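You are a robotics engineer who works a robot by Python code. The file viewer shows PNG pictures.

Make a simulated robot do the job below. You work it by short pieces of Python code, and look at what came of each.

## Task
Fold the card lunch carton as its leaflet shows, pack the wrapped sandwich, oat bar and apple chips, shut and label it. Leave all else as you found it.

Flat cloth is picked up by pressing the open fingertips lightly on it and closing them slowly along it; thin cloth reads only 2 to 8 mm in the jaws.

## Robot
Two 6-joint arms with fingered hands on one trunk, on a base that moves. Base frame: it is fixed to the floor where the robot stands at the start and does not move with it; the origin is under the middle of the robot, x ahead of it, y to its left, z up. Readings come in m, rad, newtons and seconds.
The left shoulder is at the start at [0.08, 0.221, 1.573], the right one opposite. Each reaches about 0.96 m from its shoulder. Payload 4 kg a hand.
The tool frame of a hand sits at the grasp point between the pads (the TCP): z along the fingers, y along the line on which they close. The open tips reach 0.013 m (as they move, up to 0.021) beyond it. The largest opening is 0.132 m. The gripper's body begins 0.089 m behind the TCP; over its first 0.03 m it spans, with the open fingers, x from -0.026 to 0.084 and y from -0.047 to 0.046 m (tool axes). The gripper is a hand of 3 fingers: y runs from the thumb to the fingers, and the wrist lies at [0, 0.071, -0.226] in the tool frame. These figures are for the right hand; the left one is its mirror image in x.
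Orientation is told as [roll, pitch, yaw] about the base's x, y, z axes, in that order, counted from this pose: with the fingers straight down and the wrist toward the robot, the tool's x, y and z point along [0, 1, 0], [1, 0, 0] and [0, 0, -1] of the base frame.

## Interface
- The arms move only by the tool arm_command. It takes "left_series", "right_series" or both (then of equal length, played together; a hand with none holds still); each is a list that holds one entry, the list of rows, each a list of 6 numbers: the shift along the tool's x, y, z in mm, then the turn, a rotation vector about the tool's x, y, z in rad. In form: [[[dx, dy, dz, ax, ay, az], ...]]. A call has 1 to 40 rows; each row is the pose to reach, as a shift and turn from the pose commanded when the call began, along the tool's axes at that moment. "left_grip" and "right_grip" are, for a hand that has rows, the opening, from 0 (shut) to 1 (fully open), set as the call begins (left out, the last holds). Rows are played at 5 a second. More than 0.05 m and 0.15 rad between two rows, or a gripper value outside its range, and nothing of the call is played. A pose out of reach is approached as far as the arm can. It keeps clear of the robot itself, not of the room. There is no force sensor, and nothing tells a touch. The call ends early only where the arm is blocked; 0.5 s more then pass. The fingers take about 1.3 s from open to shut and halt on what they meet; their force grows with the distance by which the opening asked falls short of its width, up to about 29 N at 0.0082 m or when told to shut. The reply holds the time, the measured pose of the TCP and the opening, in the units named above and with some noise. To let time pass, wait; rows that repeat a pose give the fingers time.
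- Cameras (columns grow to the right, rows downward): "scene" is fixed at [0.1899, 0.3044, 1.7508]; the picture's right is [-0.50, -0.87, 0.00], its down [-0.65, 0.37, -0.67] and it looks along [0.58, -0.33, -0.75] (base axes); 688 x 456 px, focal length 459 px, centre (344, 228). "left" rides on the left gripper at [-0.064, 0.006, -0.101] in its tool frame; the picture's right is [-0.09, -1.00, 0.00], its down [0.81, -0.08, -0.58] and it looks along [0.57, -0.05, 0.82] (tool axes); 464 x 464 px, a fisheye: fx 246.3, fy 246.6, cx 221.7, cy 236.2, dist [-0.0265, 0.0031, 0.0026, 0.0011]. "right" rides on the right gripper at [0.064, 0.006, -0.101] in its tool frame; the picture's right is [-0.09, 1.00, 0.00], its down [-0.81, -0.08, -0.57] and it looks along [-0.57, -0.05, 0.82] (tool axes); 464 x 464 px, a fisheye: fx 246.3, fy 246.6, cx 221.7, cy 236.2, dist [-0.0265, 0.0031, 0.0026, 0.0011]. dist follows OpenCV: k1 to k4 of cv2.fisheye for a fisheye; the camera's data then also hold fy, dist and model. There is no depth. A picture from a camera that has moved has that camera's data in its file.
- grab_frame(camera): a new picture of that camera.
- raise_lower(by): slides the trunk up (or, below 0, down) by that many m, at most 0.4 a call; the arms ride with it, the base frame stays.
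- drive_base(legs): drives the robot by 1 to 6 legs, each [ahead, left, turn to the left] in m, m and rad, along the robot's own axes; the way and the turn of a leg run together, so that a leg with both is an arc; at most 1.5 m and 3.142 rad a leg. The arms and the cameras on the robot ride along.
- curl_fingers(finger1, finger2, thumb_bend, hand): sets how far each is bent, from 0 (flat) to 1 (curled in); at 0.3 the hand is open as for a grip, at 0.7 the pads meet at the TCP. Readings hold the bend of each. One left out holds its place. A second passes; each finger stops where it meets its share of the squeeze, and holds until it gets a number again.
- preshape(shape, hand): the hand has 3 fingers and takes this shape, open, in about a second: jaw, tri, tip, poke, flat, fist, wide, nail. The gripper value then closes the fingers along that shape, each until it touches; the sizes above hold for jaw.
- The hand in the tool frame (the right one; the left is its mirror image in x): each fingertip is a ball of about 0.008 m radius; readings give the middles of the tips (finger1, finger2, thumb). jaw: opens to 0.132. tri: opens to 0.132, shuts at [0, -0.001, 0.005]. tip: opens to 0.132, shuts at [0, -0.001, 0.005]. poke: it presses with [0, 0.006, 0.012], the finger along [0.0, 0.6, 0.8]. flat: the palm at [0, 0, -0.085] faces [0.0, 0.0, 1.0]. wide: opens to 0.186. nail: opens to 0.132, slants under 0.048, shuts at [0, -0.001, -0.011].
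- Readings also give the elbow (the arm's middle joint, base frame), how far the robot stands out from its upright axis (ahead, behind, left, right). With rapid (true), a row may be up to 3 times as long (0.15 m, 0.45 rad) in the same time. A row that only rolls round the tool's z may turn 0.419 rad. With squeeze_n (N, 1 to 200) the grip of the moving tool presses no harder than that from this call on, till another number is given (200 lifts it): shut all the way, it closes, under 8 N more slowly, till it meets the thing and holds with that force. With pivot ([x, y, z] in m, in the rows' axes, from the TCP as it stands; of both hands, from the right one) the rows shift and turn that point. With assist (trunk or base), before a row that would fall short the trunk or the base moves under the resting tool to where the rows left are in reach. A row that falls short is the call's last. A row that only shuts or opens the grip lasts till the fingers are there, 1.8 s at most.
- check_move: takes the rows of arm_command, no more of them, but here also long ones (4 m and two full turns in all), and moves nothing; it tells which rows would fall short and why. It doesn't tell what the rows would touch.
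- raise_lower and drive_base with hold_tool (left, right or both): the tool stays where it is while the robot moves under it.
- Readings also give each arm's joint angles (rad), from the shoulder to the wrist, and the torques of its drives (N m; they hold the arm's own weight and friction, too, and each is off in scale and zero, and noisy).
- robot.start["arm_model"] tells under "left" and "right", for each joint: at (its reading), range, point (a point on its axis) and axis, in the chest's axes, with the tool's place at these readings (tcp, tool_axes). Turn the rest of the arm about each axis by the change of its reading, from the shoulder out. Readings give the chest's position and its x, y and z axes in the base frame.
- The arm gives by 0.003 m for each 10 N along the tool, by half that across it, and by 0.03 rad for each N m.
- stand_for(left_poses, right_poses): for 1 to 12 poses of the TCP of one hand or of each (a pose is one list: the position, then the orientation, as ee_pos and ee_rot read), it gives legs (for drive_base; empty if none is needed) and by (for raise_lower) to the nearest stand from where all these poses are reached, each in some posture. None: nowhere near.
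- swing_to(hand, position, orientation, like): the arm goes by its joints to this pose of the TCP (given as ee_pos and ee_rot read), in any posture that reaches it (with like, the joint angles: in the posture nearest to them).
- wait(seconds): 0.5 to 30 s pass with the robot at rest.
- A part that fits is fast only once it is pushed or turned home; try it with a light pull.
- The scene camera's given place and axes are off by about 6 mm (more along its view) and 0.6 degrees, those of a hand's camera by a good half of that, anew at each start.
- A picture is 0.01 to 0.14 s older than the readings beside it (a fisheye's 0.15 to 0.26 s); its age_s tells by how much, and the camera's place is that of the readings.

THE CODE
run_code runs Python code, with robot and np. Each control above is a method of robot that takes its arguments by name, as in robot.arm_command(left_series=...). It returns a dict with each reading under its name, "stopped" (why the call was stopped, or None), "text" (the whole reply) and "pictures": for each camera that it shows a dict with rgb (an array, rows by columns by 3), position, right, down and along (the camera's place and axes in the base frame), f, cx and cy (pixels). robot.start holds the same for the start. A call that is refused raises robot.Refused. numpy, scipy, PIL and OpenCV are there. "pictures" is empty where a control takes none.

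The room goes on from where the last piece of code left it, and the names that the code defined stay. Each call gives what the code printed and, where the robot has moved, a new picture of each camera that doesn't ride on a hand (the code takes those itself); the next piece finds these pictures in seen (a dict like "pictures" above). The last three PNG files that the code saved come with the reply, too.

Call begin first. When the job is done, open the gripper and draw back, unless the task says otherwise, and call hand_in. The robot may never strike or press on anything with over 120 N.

Request:
begin()

```text
The code runs in /workdir/runs/start0.
t: 0.0
left_ee_pos: [0.5222, 0.4364, 0.9355]
left_ee_rot: [0.001, 0.002, 0.0]
left_grip_width: 0.1317
left_shape: jaw
left_bend: [0.3, 0.3, 0.3]
left_fingertips: [[-0.012, 0.0737, 0.0046], [0.0119, 0.0738, 0.0052], [0.0005, -0.0752, 0.0042]]
left_joint angles: [0.4, 0.541, 0.0, 0.82, -0.278, -2.002, -0.433]
left_joint torques: [0.36, 17.12, -0.14, 5.55, -0.04, -0.17, 0.12]
left_elbow: [0.2872, 0.3109, 1.2716]
right_ee_pos: [0.5715, -0.4658, 0.9764]
right_ee_rot: [0.0, 0.0, 0.001]
right_grip_width: 0.1317
right_shape: jaw
right_bend: [0.3, 0.3, 0.3]
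right_fingertips: [[0.012, 0.0742, 0.004], [-0.0117, 0.0742, 0.0047], [-0.0001, -0.0753, 0.0046]]
right_joint angles: [0.414, 0.775, 0.0, 0.531, -0.281, -1.946, -0.429]
right_joint torques: [-1.5, 20.2, -3.91, 6.49, -0.3, -0.46, -0.17]
right_elbow: [0.3429, -0.3359, 1.331]
trunk travel left (down, up): [-0.826, 0.014]
robot x, y, heading: [0.0022, -0.0018, -0.001]
stands out: [0.707, 0.29, 0.488, 0.517]
chest position: [0.0056, 0.0006, 1.5732]
chest axes: [[1.0, 0.0, -0.0033], [0.0, 1.0, 0.0001], [0.0033, -0.0001, 1.0]]
at 0 s; pictures: scene
```

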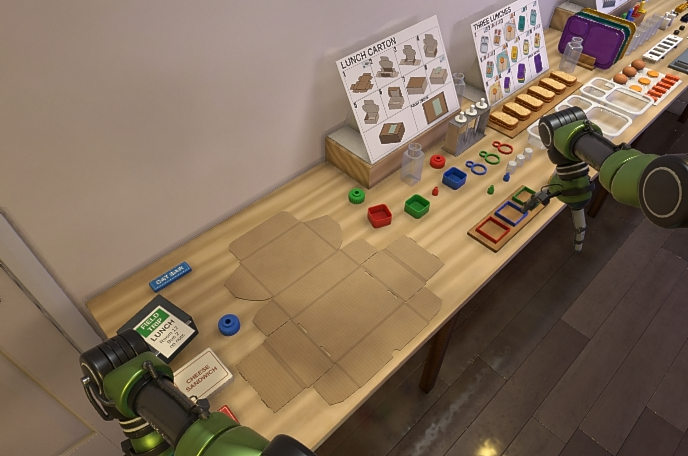

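```python
from PIL import Image
import cv2
print(robot.start.keys())
print(robot.start['arm_model'])
def save(p,name,scale=1,crop=None):
    im=Image.fromarray(p['rgb'])
    if crop: im=im.crop(crop)
    if scale!=1: im=im.resize((int(im.width*scale),int(im.height*scale)),Image.LANCZOS)
    im.save(name)
for c in ['scene','left','right']:
    r=robot.grab_frame(camera=c)
    print(r.keys())
    p=r['pictures'][c]
    print({k:v for k,v in p.items() if k!='rgb'})
    save(p,c+'.png',2)
```

```text
dict_keys(['stopped', 'text', 't', 'left_ee_pos', 'left_ee_rot', 'left_grip_width', 'left_shape', 'left_bend', 'left_fingertips', 'left_joint angles', 'left_joint torques', 'left_elbow', 'right_ee_pos', 'right_ee_rot', 'right_grip_width', 'right_shape', 'right_bend', 'right_fingertips', 'right_joint angles', 'right_joint torques', 'right_elbow', 'trunk travel left (down, up)', 'robot x, y, heading', 'stands out', 'chest position', 'chest axes', 'pictures', 'arm_model'])
{'left': {'at': [0.40003, 0.54123, 0.0, 0.8203, -0.27838, -2.00224, -0.43249], 'range': [[-1.8675, 1.8675], [-1.15192, 2.16421], [0.0, 0.0], [0.03491, 2.56563], [-2.86234, 2.86234], [-2.00713, 2.00713], [-3.00197, 3.00197]], 'point': [[0.0745, 0.221, 0.104], [0.0749, 0.221, 0.0004], [0.1286, 0.2436, -0.0959], [0.2837, 0.3089, -0.3008], [0.3753, 0.3475, -0.3604], [0.585, 0.436, -0.408], [0.5403, 0.436, -0.4619]], 'axis': [[-0.0033, 0.0001, 1.0], [0.3894, -0.9211, 0.0014], [0.0, 0.0, 0.0], [0.3894, -0.9211, 0.0014], [-0.9017, -0.3809, 0.2049], [0.3227, -0.9079, -0.2676], [0.6386, 0.0001, 0.7695]], 'slides': [False, False, False, False, False, False, False], 'tcp': [0.5155, 0.436, -0.634], 'tool_axes': [[-0.0002, 1.0, 0.0], [1.0, 0.0002, 0.0054], [0.0054, 0.0, -1.0]]}, 'right': {'at': [0.41347, 0.77475, 0.0, 0.5311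, -0.28013, -1.94552, -0.42953], 'range': [[-1.8675, 1.8675], [-1.15192, 2.16421], [0.0, 0.0], [0.03491, 2.56563], [-2.86234, 2.86234], [-2.00713, 2.00713], [-3.00197, 3.00197]], 'point': [[0.0745, -0.2206, 0.104], [0.0749, -0.2207, 0.0004], [0.1472, -0.2523, -0.0797], [0.3407, -0.3369, -0.2401], [0.4285, -0.3754, -0.3051], [0.6343, -0.4656, -0.3653], [0.5896, -0.4656, -0.4192]], 'axis': [[0.0033, -0.0001, -1.0], [-0.4017, -0.9158, -0.0012], [0.0, 0.0, 0.0], [-0.4017, -0.9158, -0.0012], [0.8847, -0.3877, -0.2589], [-0.3206, -0.9091, 0.266], [-0.6388, 0.0002, -0.7694]], 'slides': [False, False, False, False, False, False, False], 'tcp': [0.5648, -0.4655, -0.5913], 'tool_axes': [[0.0002, 1.0, 0.0], [1.0, -0.0002, 0.0053], [0.0053, 0.0, -1.0]]}}
dict_keys(['stopped', 'text', 'taken', 'pictures'])
{'position': array([0.1899, 0.3044, 1.7508]), 'right': array([-0.4983, -0.867 ,  0.    ]), 'down': array([-0.6471,  0.3719, -0.6656]), 'along': array([ 0.577 , -0.3317, -0.7463]), 'f': 459.1, 'cx': 344.0, 'cy': 228.0, 'age_s': 0.05}
dict_keys(['stopped', 'text', 'taken', 'pictures'])
{'position': array([0.5265, 0.3714, 1.0372]), 'right': array([-9.958e-01, -9.150e-02, -4.000e-04]), 'down': array([-0.0751,  0.8149,  0.5747]), 'along': array([-0.0523,  0.5723, -0.8184]), 'f': 246.3, 'cx': 221.7, 'cy': 236.2, 'fy': 246.6, 'dist': array([-0.0265,  0.0031,  0.0026,  0.0011]), 'model': 'fisheye', 'age_s': 0.183}
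dict_keys(['stopped', 'text', 'taken', 'pictures'])
{'position': array([ 0.5771, -0.4018,  1.0798]), 'right': array([ 9.956e-01, -9.380e-02, -3.000e-04]), 'down': array([-0.0766, -0.8146,  0.575 ]), 'along': array([-0.0541, -0.5724, -0.8181]), 'f': 246.3, 'cx': 221.7, 'cy': 236.2, 'fy': 246.6, 'dist': array([-0.0265,  0.0031,  0.0026,  0.0011]), 'model': 'fisheye', 'age_s': 0.198}
at 0 s; pictures: scene.png, left.png, right.png
```

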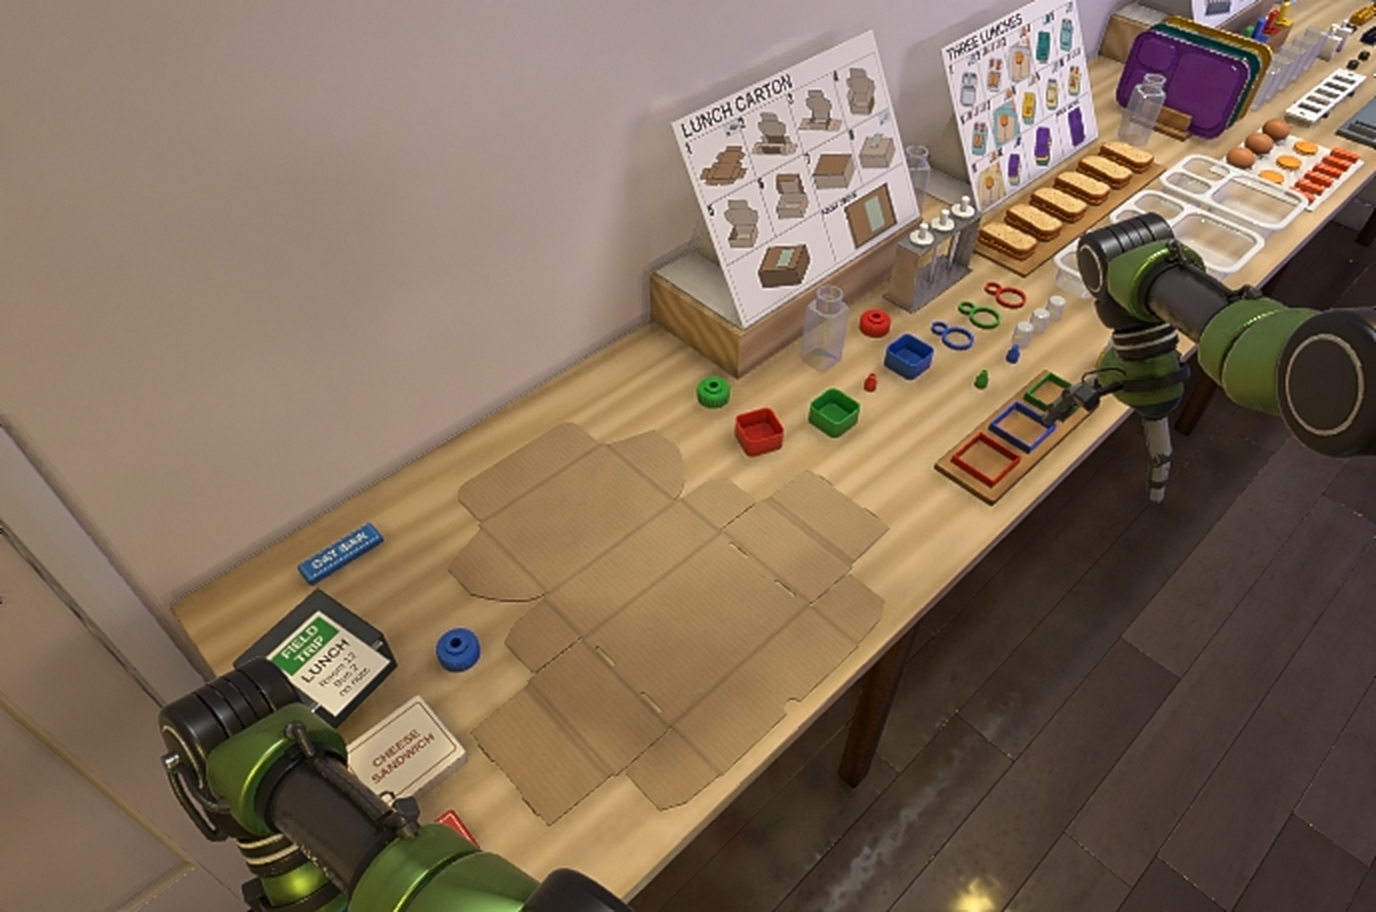

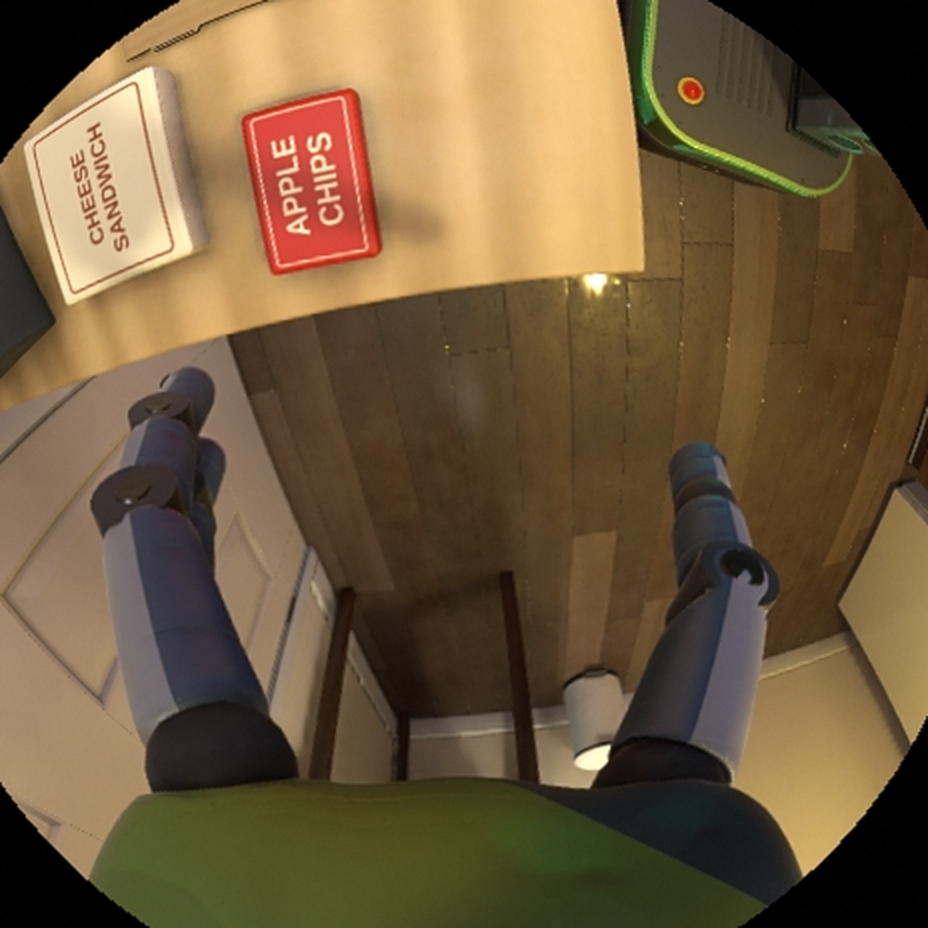

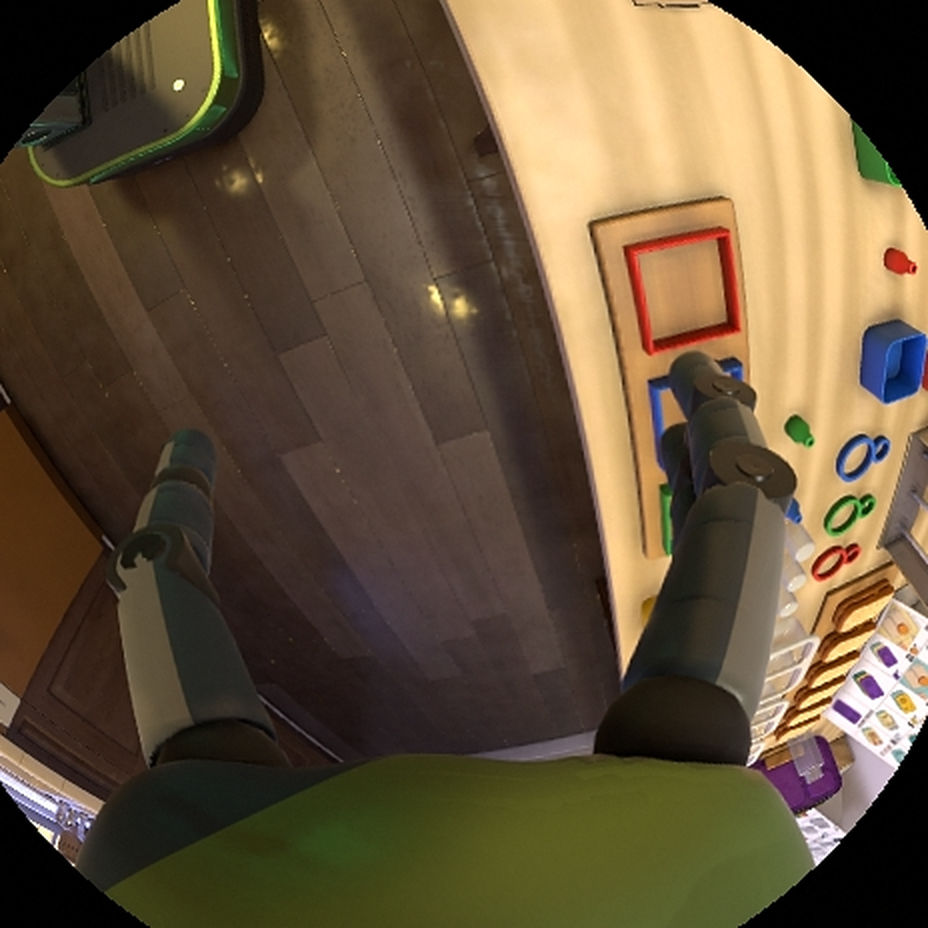

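```python
imgs=[robot.grab_frame(camera='scene')['pictures']['scene'] for i in range(8)]
p=dict(imgs[0]); p['rgb']=np.mean([i['rgb'] for i in imgs],axis=0).astype(np.uint8)
save(p,'a.png',7,(325,5,470,170))
save(p,'b.png',5,(210,195,460,425))
S0=p
```

```text
at 0 s; pictures: a.png, b.png
```

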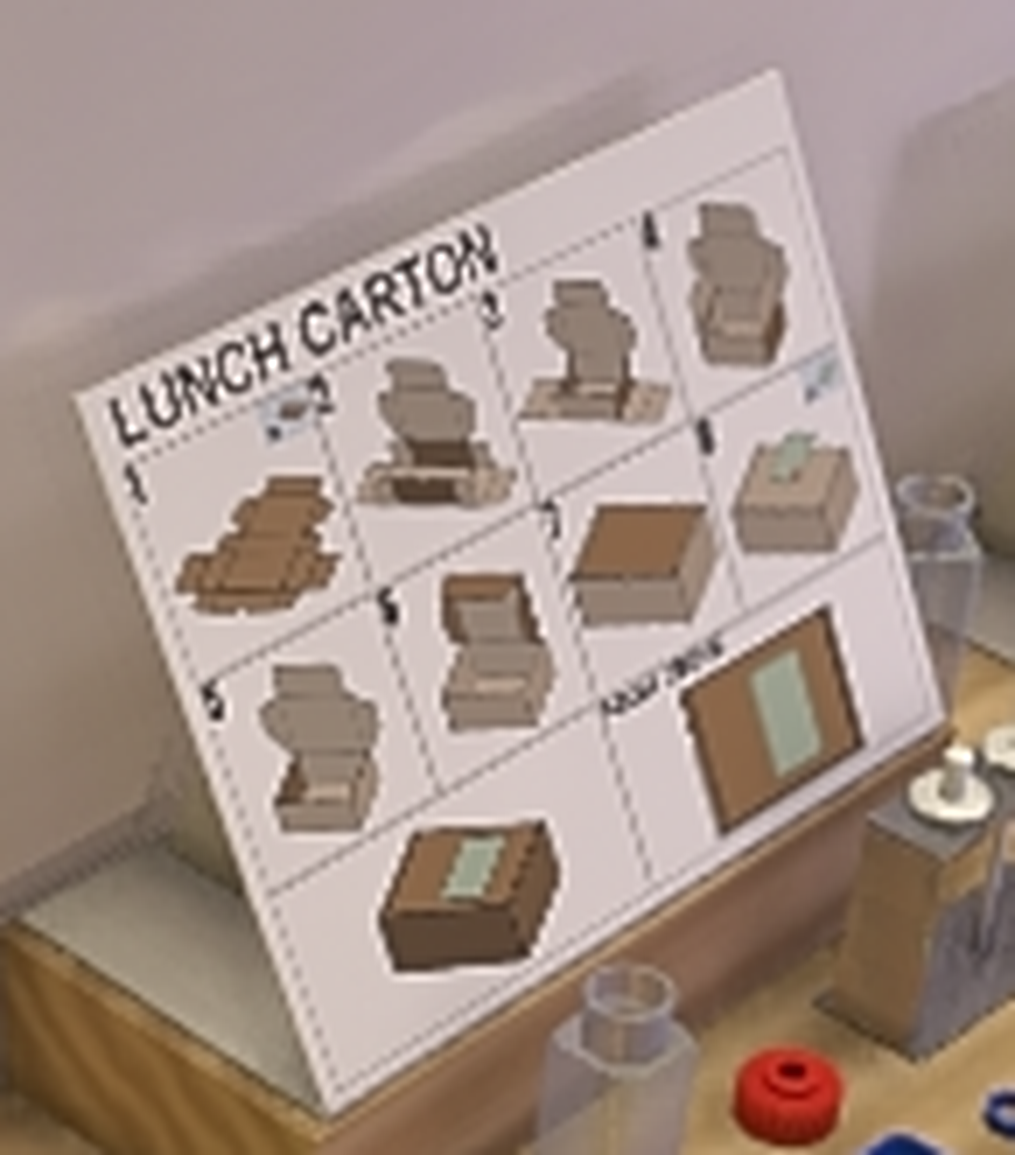

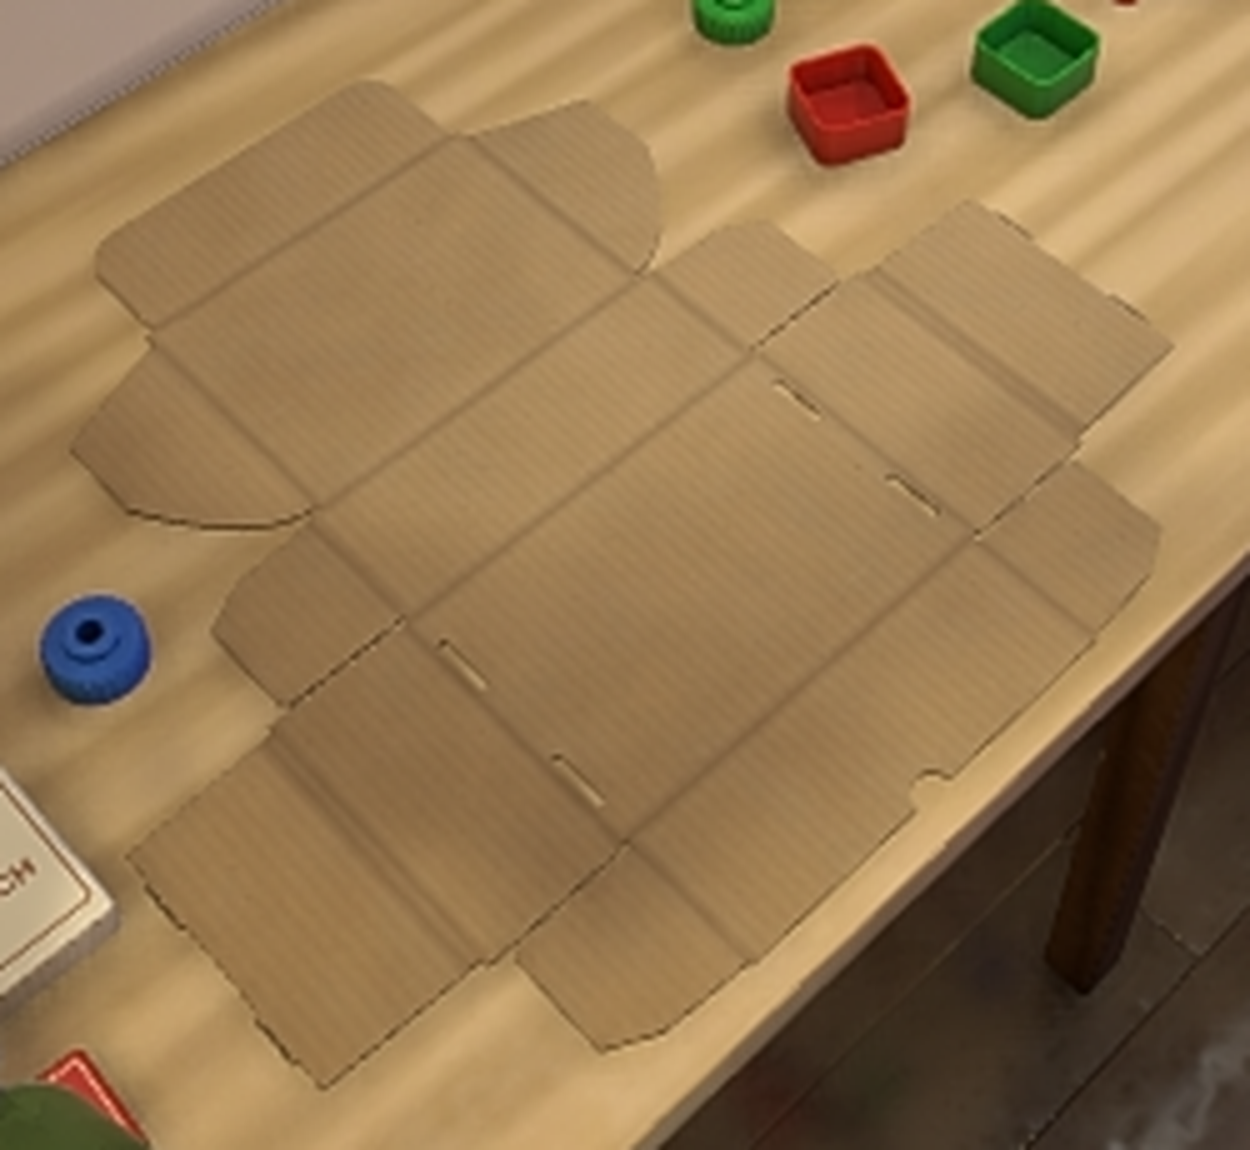

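```python
from scipy.spatial.transform import Rotation as Rot
import time
R0=np.array([[0,1,0],[1,0,0],[0,0,-1.]]).T
def rpy2R(r): return Rot.from_euler('xyz',r).as_matrix()@R0
def R2rpy(R): return Rot.from_matrix(R@R0.T).as_euler('xyz')
def camR(p): return np.array([p['right'],p['down'],p['along']]).T
def ray(p,u,v):
    if p.get('model')=='fisheye':
        x=(u-p['cx'])/p['f']; y=(v-p['cy'])/p['fy']; td=np.hypot(x,y); k=p['dist']; t=td
        for i in range(20): t=td/(1+k[0]*t**2+k[1]*t**4+k[2]*t**6+k[3]*t**8)
        d=np.array([x/max(td,1e-9)*np.sin(t),y/max(td,1e-9)*np.sin(t),np.cos(t)])
    else:
        d=np.array([(u-p['cx'])/p['f'],(v-p['cy'])/p['f'],1.]); d/=np.linalg.norm(d)
    return np.array(p['position']),camR(p)@d
def proj(p,X):
    X=np.asarray(X,float); c=(X-np.array(p['position']))@camR(p)
    if p.get('model')=='fisheye':
        r=np.hypot(c[...,0],c[...,1])+1e-12; t=np.arctan2(r,c[...,2]); k=p['dist']
        td=t*(1+k[0]*t**2+k[1]*t**4+k[2]*t**6+k[3]*t**8)
        return np.stack([p['cx']+p['f']*td*c[...,0]/r,p['cy']+p['fy']*td*c[...,1]/r],-1)
    return np.stack([p['cx']+p['f']*c[...,0]/c[...,2],p['cy']+p['f']*c[...,1]/c[...,2]],-1)
def onz(p,u,v,z):
    o,d=ray(p,u,v); return o+d*(z-o[2])/d[2]
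def tri(obs):
    A=np.zeros((3,3));b=np.zeros(3);rs=[]
    for p,u,v in obs:
        o,d=ray(p,u,v); M=np.eye(3)-np.outer(d,d); A+=M; b+=M@o; rs.append((o,M))
    X=np.linalg.solve(A,b); return X,[round(float(np.linalg.norm(M@(X-o))),4) for o,M in rs]
def grab(c,n=1):
    im=[robot.grab_frame(camera=c)['pictures'][c] for i in range(n)]
    p=dict(im[-1]); p['rgb']=np.mean([i['rgb'] for i in im],axis=0).astype(np.uint8); return p
def ortho(p,z,x0,x1,y0,y1,res=0.0007,name=None,grid=0.05):
    xs=np.arange(x1,x0,-res); ys=np.arange(y1,y0,-res)
    X,Y=np.meshgrid(xs,ys,indexing='ij'); uv=proj(p,np.stack([X,Y,np.full_like(X,z)],-1)).astype(np.float32)
    im=cv2.remap(p['rgb'],uv[...,0],uv[...,1],cv2.INTER_CUBIC)
    if grid:
        for x in np.arange(np.ceil(x0/grid)*grid,x1,grid):
            r=int(round((x1-x)/res)); cv2.putText(im,'%.2f'%x,(0,r),0,0.45,(0,0,255),1)
            for y in np.arange(np.ceil(y0/grid)*grid,y1,grid):
                c=int(round((y1-y)/res)); cv2.drawMarker(im,(c,r),(0,0,255),cv2.MARKER_CROSS,7,1)
        for y in np.arange(np.ceil(y0/grid)*grid,y1,grid):
            c=int(round((y1-y)/res)); cv2.putText(im,'%.2f'%y,(c-15,12),0,0.45,(0,0,255),1)
    if name: Image.fromarray(im).save(name)
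    return im
L0=grab('left',3); Rr0=grab('right',3)
# blank left corners: scene (210+125/5,195+855/5),(210+322/5,195+1088/5)
print(tri([(S0,210+125/5-.5,195+855/5-.5),(L0,128/2,58/2)]))
print(tri([(S0,210+78/5-.5,195+1050/5-.5),(L0,246/2,112/2)]))
print(tri([(S0,210+112/5-.5,195+903/5-.5),(L0,152/2,68/2)]))
print(tri([(S0,935/2,467/2),(Rr0,732/2,197/2)]))
print(tri([(S0,992/2,498/2),(Rr0,590/2,223/2)]))
```

```text
(array([0.7014214 , 0.29149486, 0.78910715]), [0.0012, 0.0012])
(array([0.62283813, 0.33899073, 0.80105554]), [0.0008, 0.0008])
(array([0.67867508, 0.30435683, 0.79816964]), [0.0012, 0.0012])
(array([ 0.74981019, -0.4106371 ,  0.79227325]), [0.006, 0.006])
(array([ 0.65839135, -0.43391265,  0.79802367]), [0.0006, 0.0006])
at 0 s; pictures: none, as the robot has not moved
```

```python
ortho(S0,0.785,0.40,1.10,-0.45,0.50,0.0007,'a.png');
```

```text
at 0 s; pictures: a.png
```

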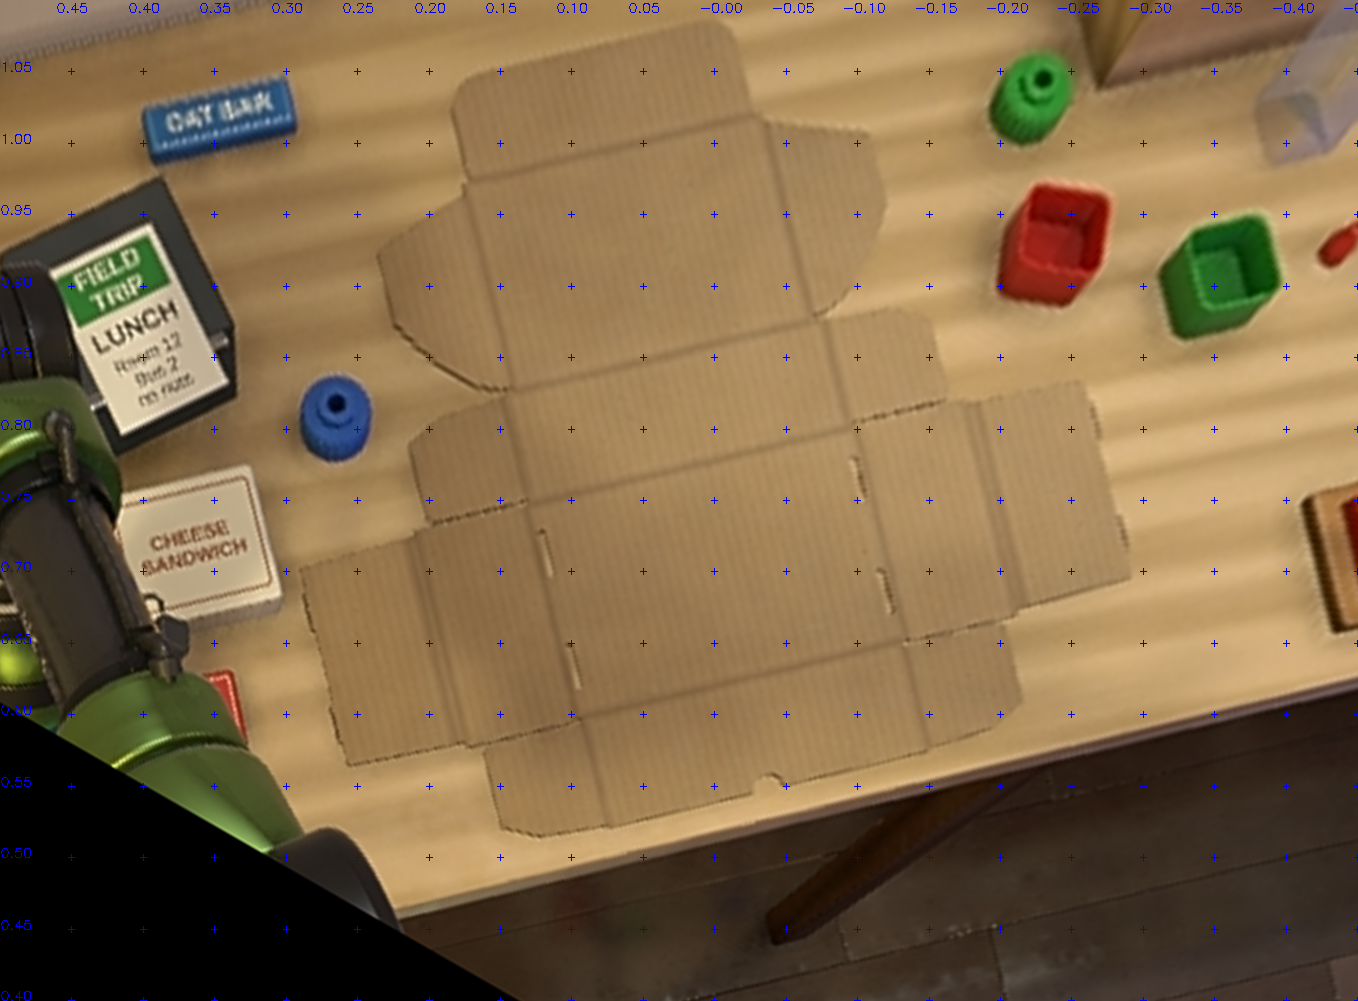

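```python
AM=robot.start['arm_model']
ST={'r':robot.start}
def upd(r):
    if 'left_ee_pos' in r: ST['r']=r
    return r
def meas(h):
    r=ST['r']; return np.array(r[h+'_ee_pos']),rpy2R(r[h+'_ee_rot'])
def chest():
    r=ST['r']; return np.array(r['chest position']),np.array(r['chest axes']).T
def fk(h,q,ch=None,full=False):
    m=AM[h]; cp,cR=ch if ch is not None else chest()
    R=np.eye(3);t=np.zeros(3);pts=[];axs=[]
    for i in range(7):
        a=np.array(m['axis'][i]);pt=np.array(m['point'][i])
        pts.append(cp+cR@(R@pt+t)); axs.append(cR@R@a)
        if i==2: continue
        Ri=Rot.from_rotvec(a/np.linalg.norm(a)*(q[i]-m['at'][i])).as_matrix()
        t=R@(pt-Ri@pt)+t; R=R@Ri
    P=cp+cR@(R@np.array(m['tcp'])+t); RR=cR@R@np.array(m['tool_axes']).T
    return (P,RR,np.array(pts),np.array(axs)) if full else (P,RR)
def ik(h,P,R,q0,ch=None,it=60):
    q=np.array(q0,float); rg=np.array(AM[h]['range'])
    for k in range(it):
        p,r,pts,axs=fk(h,q,ch,True)
        e=np.r_[P-p,0.3*Rot.from_matrix(R@r.T).as_rotvec()]
        if np.linalg.norm(e)<2e-4: break
        J=np.vstack([np.cross(axs,p-pts).T,0.3*axs.T])
        dq=J.T@np.linalg.solve(J@J.T+1e-4*np.eye(6),e)
        dq*=min(1,0.4/(abs(dq).max()+1e-9))
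        q=np.clip(q+dq,rg[:,0],rg[:,1])
    return q,np.linalg.norm(e)
def ikall(h,P,R,ch=None):
    out=[]
    for a in (-2,0,2):
        for b in (-1,1):
            for c in (-2,0,2):
                q,e=ik(h,P,R,[0.2,0.5,0,1.0,a,b,c],ch)
                if e<1e-3 and not any(abs(q-o).max()<0.05 for o in out): out.append(q)
    return out
np.set_printoptions(precision=4,suppress=True,linewidth=160)
for h in ['left','right']:
    print(fk(h,ST['r'][h+'_joint angles'])[0],meas(h)[0])
# leaflet: find camera pose
CAM={'left':(np.array([-0.064,0.006,-0.101]),camR(L0).T@meas('left')[1]),'right':(np.array([0.064,0.006,-0.101]),camR(Rr0).T@meas('right')[1])}
print(CAM)
for uv in [(372,163),(460,109)]: print(onz(S0,*uv,0.85))
for yaw in [0,1.57,3.14,-1.57]:
    print(yaw,np.round(ikall('right',np.array([0.7,-0.1,0.85]),rpy2R([0,0,yaw])),2))
```

```text
[0.5189 0.4364 0.9373] [0.5222 0.4364 0.9355]
[ 0.5682 -0.4653  0.9802] [ 0.5715 -0.4658  0.9764]
{'left': (array([-0.064,  0.006, -0.101]), array([[-0.0915, -0.9958,  0.0023],
       [ 0.8155, -0.0762, -0.5737],
       [ 0.5715, -0.0507,  0.8191]])), 'right': (array([ 0.064,  0.006, -0.101]), array([[-0.0948,  0.9955,  0.0003],
       [-0.8145, -0.0774, -0.575 ],
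       [-0.5723, -0.0547,  0.8181]]))}
[ 1.0716 -0.2996  0.85  ]
[ 1.1614 -0.7116  0.85  ]
0 []
1.57 []
3.14 []
-1.57 []
at 0 s; pictures: none, as the robot has not moved
```

```python
print(onz(S0,428,391,0))
r=upd(robot.drive_base(legs=[[0,0,0.234],[0.08,-0.16,0]]))
print(r['text'])
print({c:{k:v for k,v in p.items() if k!='rgb'} for c,p in r['pictures'].items()})
```

```text
[ 0.6462 -0.334   0.    ]
t: 3.2
left_ee_pos: [0.5204, 0.407, 0.9354]
left_ee_rot: [0.0, 0.002, 0.232]
left_grip_width: 0.1317
left_shape: jaw
left_bend: [0.3, 0.3, 0.3]
left_fingertips: [[-0.012, 0.0737, 0.0046], [0.0119, 0.0738, 0.0052], [0.0005, -0.0752, 0.0042]]
left_joint angles: [0.4, 0.541, 0.0, 0.82, -0.279, -2.004, -0.433]
left_joint torques: [0.51, 17.17, -0.29, 5.84, -0.01, -0.11, 0.16]
left_elbow: [0.3213, 0.2253, 1.2718]
right_ee_pos: [0.7761, -0.4593, 0.9781]
right_ee_rot: [0.0, 0.001, 0.231]
right_grip_width: 0.1317
right_shape: jaw
right_bend: [0.3, 0.3, 0.3]
right_fingertips: [[0.012, 0.0742, 0.004], [-0.0117, 0.0742, 0.0047], [-0.0001, -0.0753, 0.0046]]
right_joint angles: [0.414, 0.775, 0.0, 0.531, -0.281, -1.946, -0.429]
right_joint torques: [-1.91, 20.99, -3.98, 6.16, -0.27, -0.37, -0.1]
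right_elbow: [0.526, -0.3877, 1.3311]
trunk travel left (down, up): [-0.826, 0.014]
robot x, y, heading: [0.114, -0.1348, 0.238]
stands out: [0.706, 0.29, 0.488, 0.516]
chest position: [0.1183, -0.1369, 1.5741]
chest axes: [[0.9732, 0.2301, -0.0028], [-0.2301, 0.9732, -0.0007], [0.0025, 0.0013, 1.0]]
{}
at 3 s; pictures: scene
```

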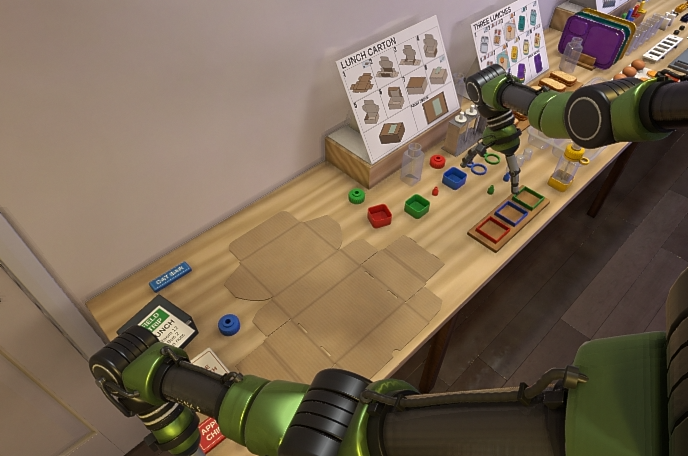

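```python
TH=0.234; RT=Rot.from_euler('z',TH).as_matrix()   # base = RT @ T
def camT(p):
    p=dict(p)
    for k in ['position','right','down','along']: p[k]=RT.T@np.array(p[k])
    return p
S0T=camT(S0)
def meas(h):
    r=ST['r']; return RT.T@np.array(r[h+'_ee_pos']),RT.T@rpy2R(r[h+'_ee_rot'])
def chest():
    r=ST['r']; return RT.T@np.array(r['chest position']),RT.T@np.array(r['chest axes']).T
def grab(c,n=1):
    im=[robot.grab_frame(camera=c)['pictures'][c] for i in range(n)]
    p=dict(im[-1]); p['rgb']=np.mean([i['rgb'] for i in im],axis=0).astype(np.uint8); return camT(p)
CMD={}
def sync(hs=('left','right')):
    for h in hs: CMD[h]=meas(h)
def D(*a): return rpy2R(np.radians(a))
def q(h): return np.array(ST['r'][h+'_joint angles'])
def show(hs=('left','right')):
    for h in hs:
        p,R=meas(h); print(h,'p',p,'rpy',np.degrees(R2rpy(R)).round(1),'err mm',((p-CMD[h][0])*1000).round(1),'w',ST['r'][h+'_grip_width'],'q',q(h).round(2))
def interp(start,wps,step=0.03,astep=0.12):
    out=[];p0,Ra=start
    for p1,Rb in wps:
        p1=np.array(p1,float); rv=Rot.from_matrix(Ra.T@Rb).as_rotvec()
        n=max(1,int(np.ceil(max(np.linalg.norm(p1-p0)/step,np.linalg.norm(rv)/astep)-1e-9)))
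        for i in range(1,n+1): out.append((p0+(p1-p0)*i/n,Ra@Rot.from_rotvec(rv*i/n).as_matrix()))
        p0,Ra=p1,Rb
    return out
def rows(h,poses):
    p0,Ra=CMD[h]
    return [[list(map(float,np.r_[1000*Ra.T@(p-p0),Rot.from_matrix(Ra.T@R).as_rotvec()])) for p,R in poses]]
def simq(h,poses,q0=None,ch=None):
    qq=q(h) if q0 is None else q0; out=[];em=0
    for p,R in poses:
        qq,e=ik(h,p,R,qq,ch); out.append(qq); em=max(em,e)
    return np.array(out),em
def play(paths,grips={},quiet=False,**kw):
    n=max(len(v) for v in paths.values())
    paths={h:list(v)+[v[-1]]*(n-len(v)) for h,v in paths.items()}
    for s in range(0,n,40):
        a=dict(kw)
        for h,v in paths.items():
            a[h+'_series']=rows(h,v[s:s+40])
            if grips.get(h) is not None and s==0: a[h+'_grip']=float(grips[h])
        r=upd(robot.arm_command(**a))
        for h,v in paths.items(): CMD[h]=v[s:s+40][-1]
        if r['stopped']:
            print('STOPPED',r['stopped']); print(r['text'][:600]); show(paths.keys()); sync(paths.keys()); return False
    if not quiet: show(paths.keys())
    return True
def go(h,p=None,R=None,grip=None,step=0.03,astep=0.12,d=None,**kw):
    if p is None: p=CMD[h][0]
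    if d is not None: p=np.array(p)+np.array(d)
    if R is None: R=CMD[h][1]
    return play({h:interp(CMD[h],[(p,R)],step,astep)},{h:grip},**kw)
def path(h,wps,grip=None,step=0.03,astep=0.12,**kw):
    return play({h:interp(CMD[h],wps,step,astep)},{h:grip},**kw)
def swing(h,p,R,like=None):
    a=dict(hand=h,position=list(map(float,RT@np.array(p))),orientation=list(map(float,R2rpy(RT@R))))
    if like is not None: a['like']=list(map(float,like))
    r=upd(robot.swing_to(**a)); sync([h]); 
    if r['stopped']: print('STOPPED',r['stopped'])
    show([h])
r=upd(robot.raise_lower(by=-0.2,hold_tool='both')); print(r['stopped']); sync(); show(); print(chest())
for pt in [[0.68,-0.25,0.82],[0.6,-0.2,0.82],[0.85,-0.25,0.82]]:
  for yaw in [0,90,180,-90]:
    print(pt,yaw,[list(np.round(x,2)) for x in ikall('right',np.array(pt),D(0,0,yaw))])
```

```text
None
left p [0.6007 0.2749 0.9349] rpy [ 0.   0.1 -0.1] err mm [0. 0. 0.] w 0.1317 q [ 0.4   0.54  0.    0.83 -0.28 -2.01 -0.44]
right p [ 0.6488 -0.6272  0.9778] rpy [ 0.   0.1 -0.2] err mm [0. 0. 0.] w 0.1317 q [ 0.41  0.77  0.    0.56 -0.28 -1.96 -0.44]
(array([ 0.0825, -0.1601,  1.5699]), array([[ 1.    ,  0.002 ,  0.0031],
       [-0.002 ,  1.    ,  0.0001],
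       [-0.0031, -0.0001,  1.    ]]))
[0.68, -0.25, 0.82] 0 []
[0.68, -0.25, 0.82] 90 []
[0.68, -0.25, 0.82] 180 [[np.float64(-0.28), np.float64(0.43), np.float64(0.0), np.float64(0.64), np.float64(-0.45), np.float64(-0.42), np.float64(-2.51)], [np.float64(-0.28), np.float64(0.43), np.float64(0.0), np.float64(0.64), np.float64(2.69), np.float64(0.42), np.float64(0.63)]]
[0.68, -0.25, 0.82] -90 []
[0.6, -0.2, 0.82] 0 []
[0.6, -0.2, 0.82] 90 []
[0.6, -0.2, 0.82] 180 [[np.float64(-0.45), np.float64(0.2), np.float64(0.0), np.float64(0.98), np.float64(-0.52), np.float64(-0.6), np.float64(-2.34)], [np.float64(-0.45), np.float64(0.2), np.float64(0.0), np.float64(0.98), np.float64(2.62), np.float64(0.6), np.float64(0.8)]]
[0.6, -0.2, 0.82] -90 [[np.float64(-0.25), np.float64(0.36), np.float64(0.0), np.float64(0.75), np.float64(0.79), np.float64(-1.07), np.float64(1.43)], [np.float64(-0.25), np.float64(0.36), np.float64(0.0), np.float64(0.75), np.float64(-2.35), np.float64(1.07), np.float64(-1.71)]]
[0.85, -0.25, 0.82] 0 []
[0.85, -0.25, 0.82] 90 []
[0.85, -0.25, 0.82] 180 []
[0.85, -0.25, 0.82] -90 []
at 4 s; pictures: scene
```

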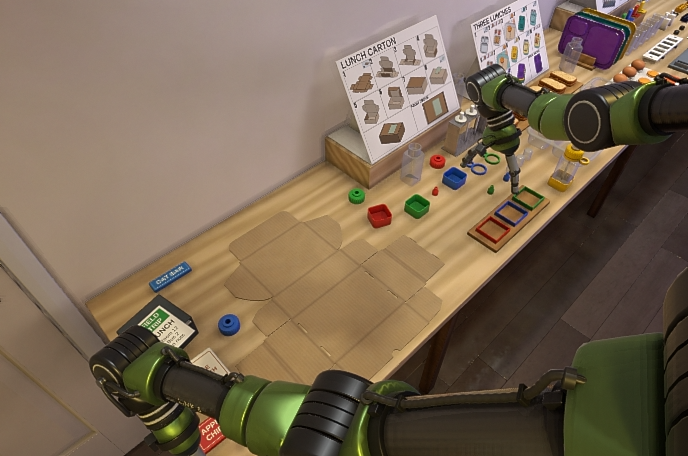

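```python
def f2(x): return np.round(np.array(x),2).tolist()
for h,s in (('left',1),('right',-1)):
    pt=np.array([0.55,-0.16+s*0.38,1.15])
    wp=[(CMD[h][0]+[0,0,0.02],D(0,-15,s*30)),(np.r_[CMD[h][0][:2],1.03],D(0,-25,s*90)),(pt,D(0,-30,s*110))]
    Q,e=simq(h,interp(CMD[h],wp)); print(h,e); print(Q[::3].round(2))
```

```text
left 0.06046754278007087
[[ 0.41  0.51  0.    0.9  -0.21 -2.01 -0.33]
 [ 0.45  0.38  0.    1.16 -0.02 -2.01 -0.03]
 [ 0.45  0.31  0.    1.32  0.12 -2.01  0.35]
 [ 0.43  0.28  0.    1.43  0.21 -1.99  0.74]
 [ 0.4   0.27  0.    1.52  0.25 -1.93  1.13]
 [ 0.35  0.24  0.    1.73  0.24 -2.    1.47]
 [ 0.27  0.24  0.    1.96  0.21 -2.01  1.78]]
right 0.05994505218659904
[[ 0.42  0.72  0.    0.65 -0.22 -1.99 -0.34]
 [ 0.46  0.56  0.    1.   -0.03 -2.01 -0.04]
 [ 0.46  0.48  0.    1.15  0.11 -2.01  0.33]
 [ 0.44  0.45  0.    1.23  0.2  -1.96  0.72]
 [ 0.42  0.44  0.    1.28  0.25 -1.87  1.09]
 [ 0.37  0.34  0.    1.56  0.24 -1.95  1.4 ]
 [ 0.29  0.25  0.    1.87  0.22 -2.01  1.68]]
at 4 s; pictures: none, as the robot has not moved
```

```python
def nrm(v): v=np.array(v,float); return v/np.linalg.norm(v)
def ZY(z,y):
    z=nrm(z); y=np.array(y,float); y=nrm(y-z*(y@z)); return np.array([np.cross(y,z),y,z]).T
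def rx(a): return Rot.from_euler('x',a,degrees=True).as_matrix()
def ry(a): return Rot.from_euler('y',a,degrees=True).as_matrix()
def rz(a): return Rot.from_euler('z',a,degrees=True).as_matrix()
def O(yaw,fwd=0,left=0): return rx(left)@ry(-fwd)@rz(yaw)@R0   # fingers tilted forward / to the left
P={}
for h,s in (('left',1),('right',-1)):
    pt=np.array([0.62,-0.16+s*0.38,1.15])
    wp=[(CMD[h][0]+[0,0,0.02],O(s*20,15)),(np.r_[CMD[h][0][:2],1.03],O(s*70,35)),(pt,O(s*90,45))]
    P[h]=interp(CMD[h],wp)
    Q,e=simq(h,P[h]); print(h,e); print(Q[::3].round(2))
```

```text
left 0.013182902718579645
[[ 0.42  0.5   0.    0.91 -0.21 -2.01 -0.37]
 [ 0.49  0.36  0.    1.2   0.01 -2.01 -0.17]
 [ 0.58  0.29  0.    1.36  0.3  -2.01  0.08]
 [ 0.66  0.21  0.    1.51  0.57 -1.98  0.34]
 [ 0.7   0.12  0.    1.68  0.8  -1.89  0.6 ]
 [ 0.67  0.06  0.    1.9   0.98 -1.81  0.88]]
right 0.014700131599514924
[[ 0.43  0.71  0.    0.67 -0.21 -1.99 -0.38]
 [ 0.5   0.54  0.    1.05  0.01 -2.01 -0.18]
 [ 0.58  0.47  0.    1.17  0.3  -2.01  0.07]
 [ 0.65  0.38  0.    1.3   0.56 -1.95  0.32]
 [ 0.68  0.26  0.    1.5   0.78 -1.86  0.56]
 [ 0.67  0.13  0.    1.79  0.95 -1.83  0.82]]
at 4 s; pictures: none, as the robot has not moved
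```

```python
for h,s in (('left',1),('right',-1)):
    pt=np.array([0.64,-0.16+s*0.38,1.17])
    wp=[(CMD[h][0]+[0.06,0,0.01],O(s*15,22)),(np.r_[CMD[h][0][0]+0.08,CMD[h][0][1],1.03],O(s*70,45)),(pt,O(s*90,50))]
    P[h]=interp(CMD[h],wp)
    Q,e=simq(h,P[h]); print(h,e); print(Q[::3].round(2))
if play(P):
    r=upd(robot.raise_lower(by=-0.2)); sync(); show(); print(chest()[0])
```

```text
left 8.221216059827244e-06
[[ 0.41  0.53  0.    0.86 -0.2  -1.97 -0.38]
 [ 0.45  0.45  0.    1.03  0.02 -1.82 -0.22]
 [ 0.53  0.4   0.    1.16  0.3  -1.84 -0.03]
 [ 0.59  0.33  0.    1.29  0.57 -1.8   0.19]
 [ 0.64  0.25  0.    1.41  0.8  -1.68  0.4 ]
 [ 0.64  0.14  0.    1.71  0.95 -1.73  0.67]
 [ 0.64  0.06  0.    1.96  1.06 -1.71  0.94]]
right 2.6763896769988106e-05
[[ 0.43  0.76  0.    0.59 -0.2  -1.92 -0.38]
 [ 0.46  0.65  0.    0.83  0.02 -1.81 -0.23]
 [ 0.53  0.59  0.    0.93  0.3  -1.81 -0.04]
 [ 0.59  0.51  0.    1.04  0.56 -1.75  0.15]
 [ 0.63  0.42  0.    1.15  0.8  -1.62  0.34]
 [ 0.63  0.25  0.    1.55  0.92 -1.7   0.61]
 [ 0.64  0.11  0.    1.87  1.03 -1.71  0.86]]
left p [0.6389 0.2206 1.1727] rpy [-50.2  -0.1  90.1] err mm [-1.1  0.6  2.7] w 0.1317 q [ 0.65  0.06  0.    1.98  1.07 -1.72  0.94]
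right p [ 0.6386 -0.5402  1.1698] rpy [ 49.9   0.1 -90.2] err mm [-1.4 -0.2 -0.2] w 0.1317 q [ 0.64  0.05  0.    1.98  1.07 -1.71  0.95]
left p [0.6392 0.2214 0.9738] rpy [-50.   0.  90.] err mm [0. 0. 0.] w 0.1317 q [ 0.65  0.06  0.    1.98  1.07 -1.73  0.95]
right p [ 0.6374 -0.5398  0.9721] rpy [ 49.9   0.1 -90.2] err mm [0. 0. 0.] w 0.1317 q [ 0.64  0.06  0.    1.99  1.07 -1.72  0.96]
[ 0.0813 -0.1621  1.3686]
at 12 s; pictures: scene
```

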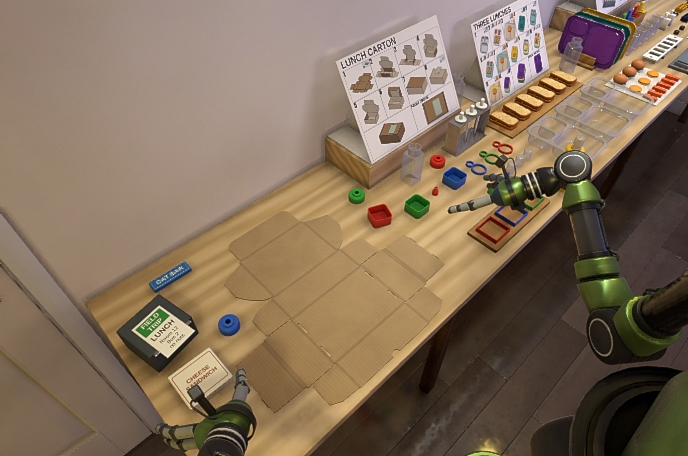

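```python
wp=[([0.70,-0.62,1.08],O(-90,75)),([0.84,-0.70,1.06],O(-90,85,-5))]
Pp=interp(CMD['right'],wp); Q,e=simq('right',Pp); print(e,Q[-1])
if e<0.002:
    play({'right':Pp})
    p=grab('right',4); save(p,'a.png',2.5)
```

```text
4.127255421826143e-05 [ 0.6969  0.6443  0.      1.0173  1.4297 -1.406   0.1034]
right p [ 0.8421 -0.6993  1.0574] rpy [ 85.1  -5.  -89.7] err mm [ 2.1  0.7 -2.6] w 0.1317 q [ 0.7   0.64  0.    1.02  1.43 -1.41  0.1 ]
at 15 s; pictures: scene, a.png
```

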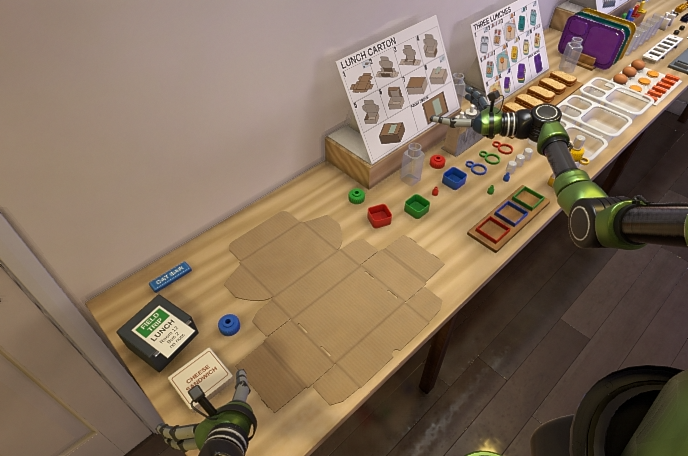

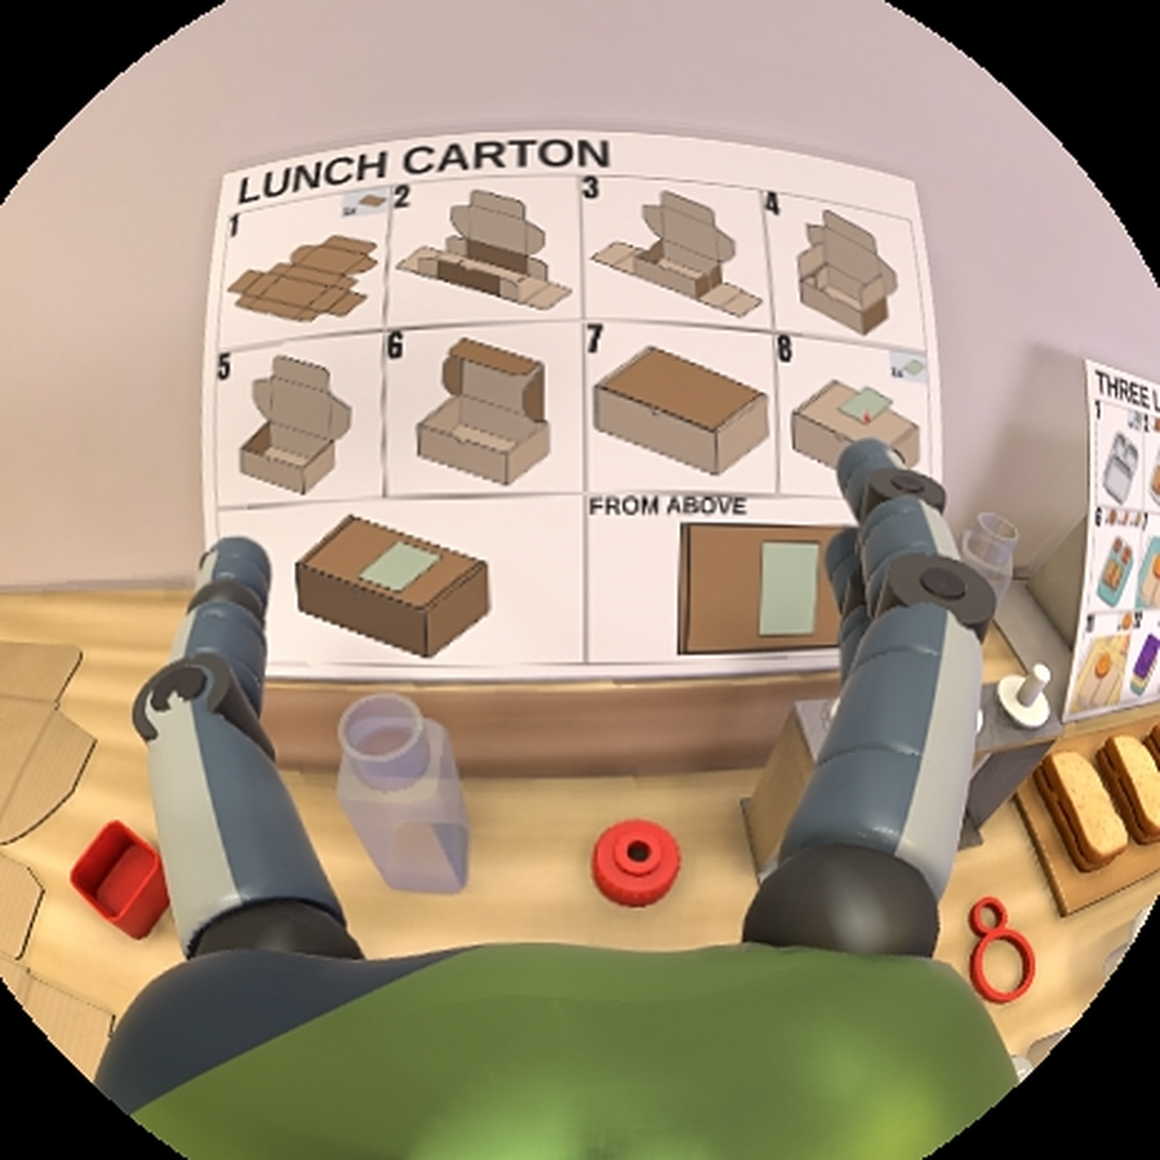

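```python
pA=p
Pp=interp(CMD['right'],[([0.93,-0.68,1.05],O(-90,85,-5))]); Q,e=simq('right',Pp); print(e,Q[-1])
if e<0.002:
    play({'right':Pp})
    p=grab('right',4); save(p,'a.png',3.5,(30,0,430,300))
    go('right',[0.90,-0.76,1.02],O(-90,85,-10))
    p=grab('right',4); save(p,'b.png',3.5,(30,0,430,300))
```

```text
0.0009077319488793762 [ 0.5859  1.0529  0.      0.2113  1.5366 -1.257  -0.2934]
right p [ 0.9312 -0.6795  1.0474] rpy [ 85.1  -5.  -89.7] err mm [ 1.2  0.5 -2.6] w 0.1317 q [ 0.59  1.04  0.    0.23  1.54 -1.27 -0.29]
right p [ 0.9303 -0.6845  1.0466] rpy [ 85.   -4.9 -89.8] err mm [30.3 75.5 26.6] w 0.1317 q [ 0.6   1.04  0.    0.22  1.53 -1.27 -0.29]
at 18 s; pictures: scene, a.png, b.png
```

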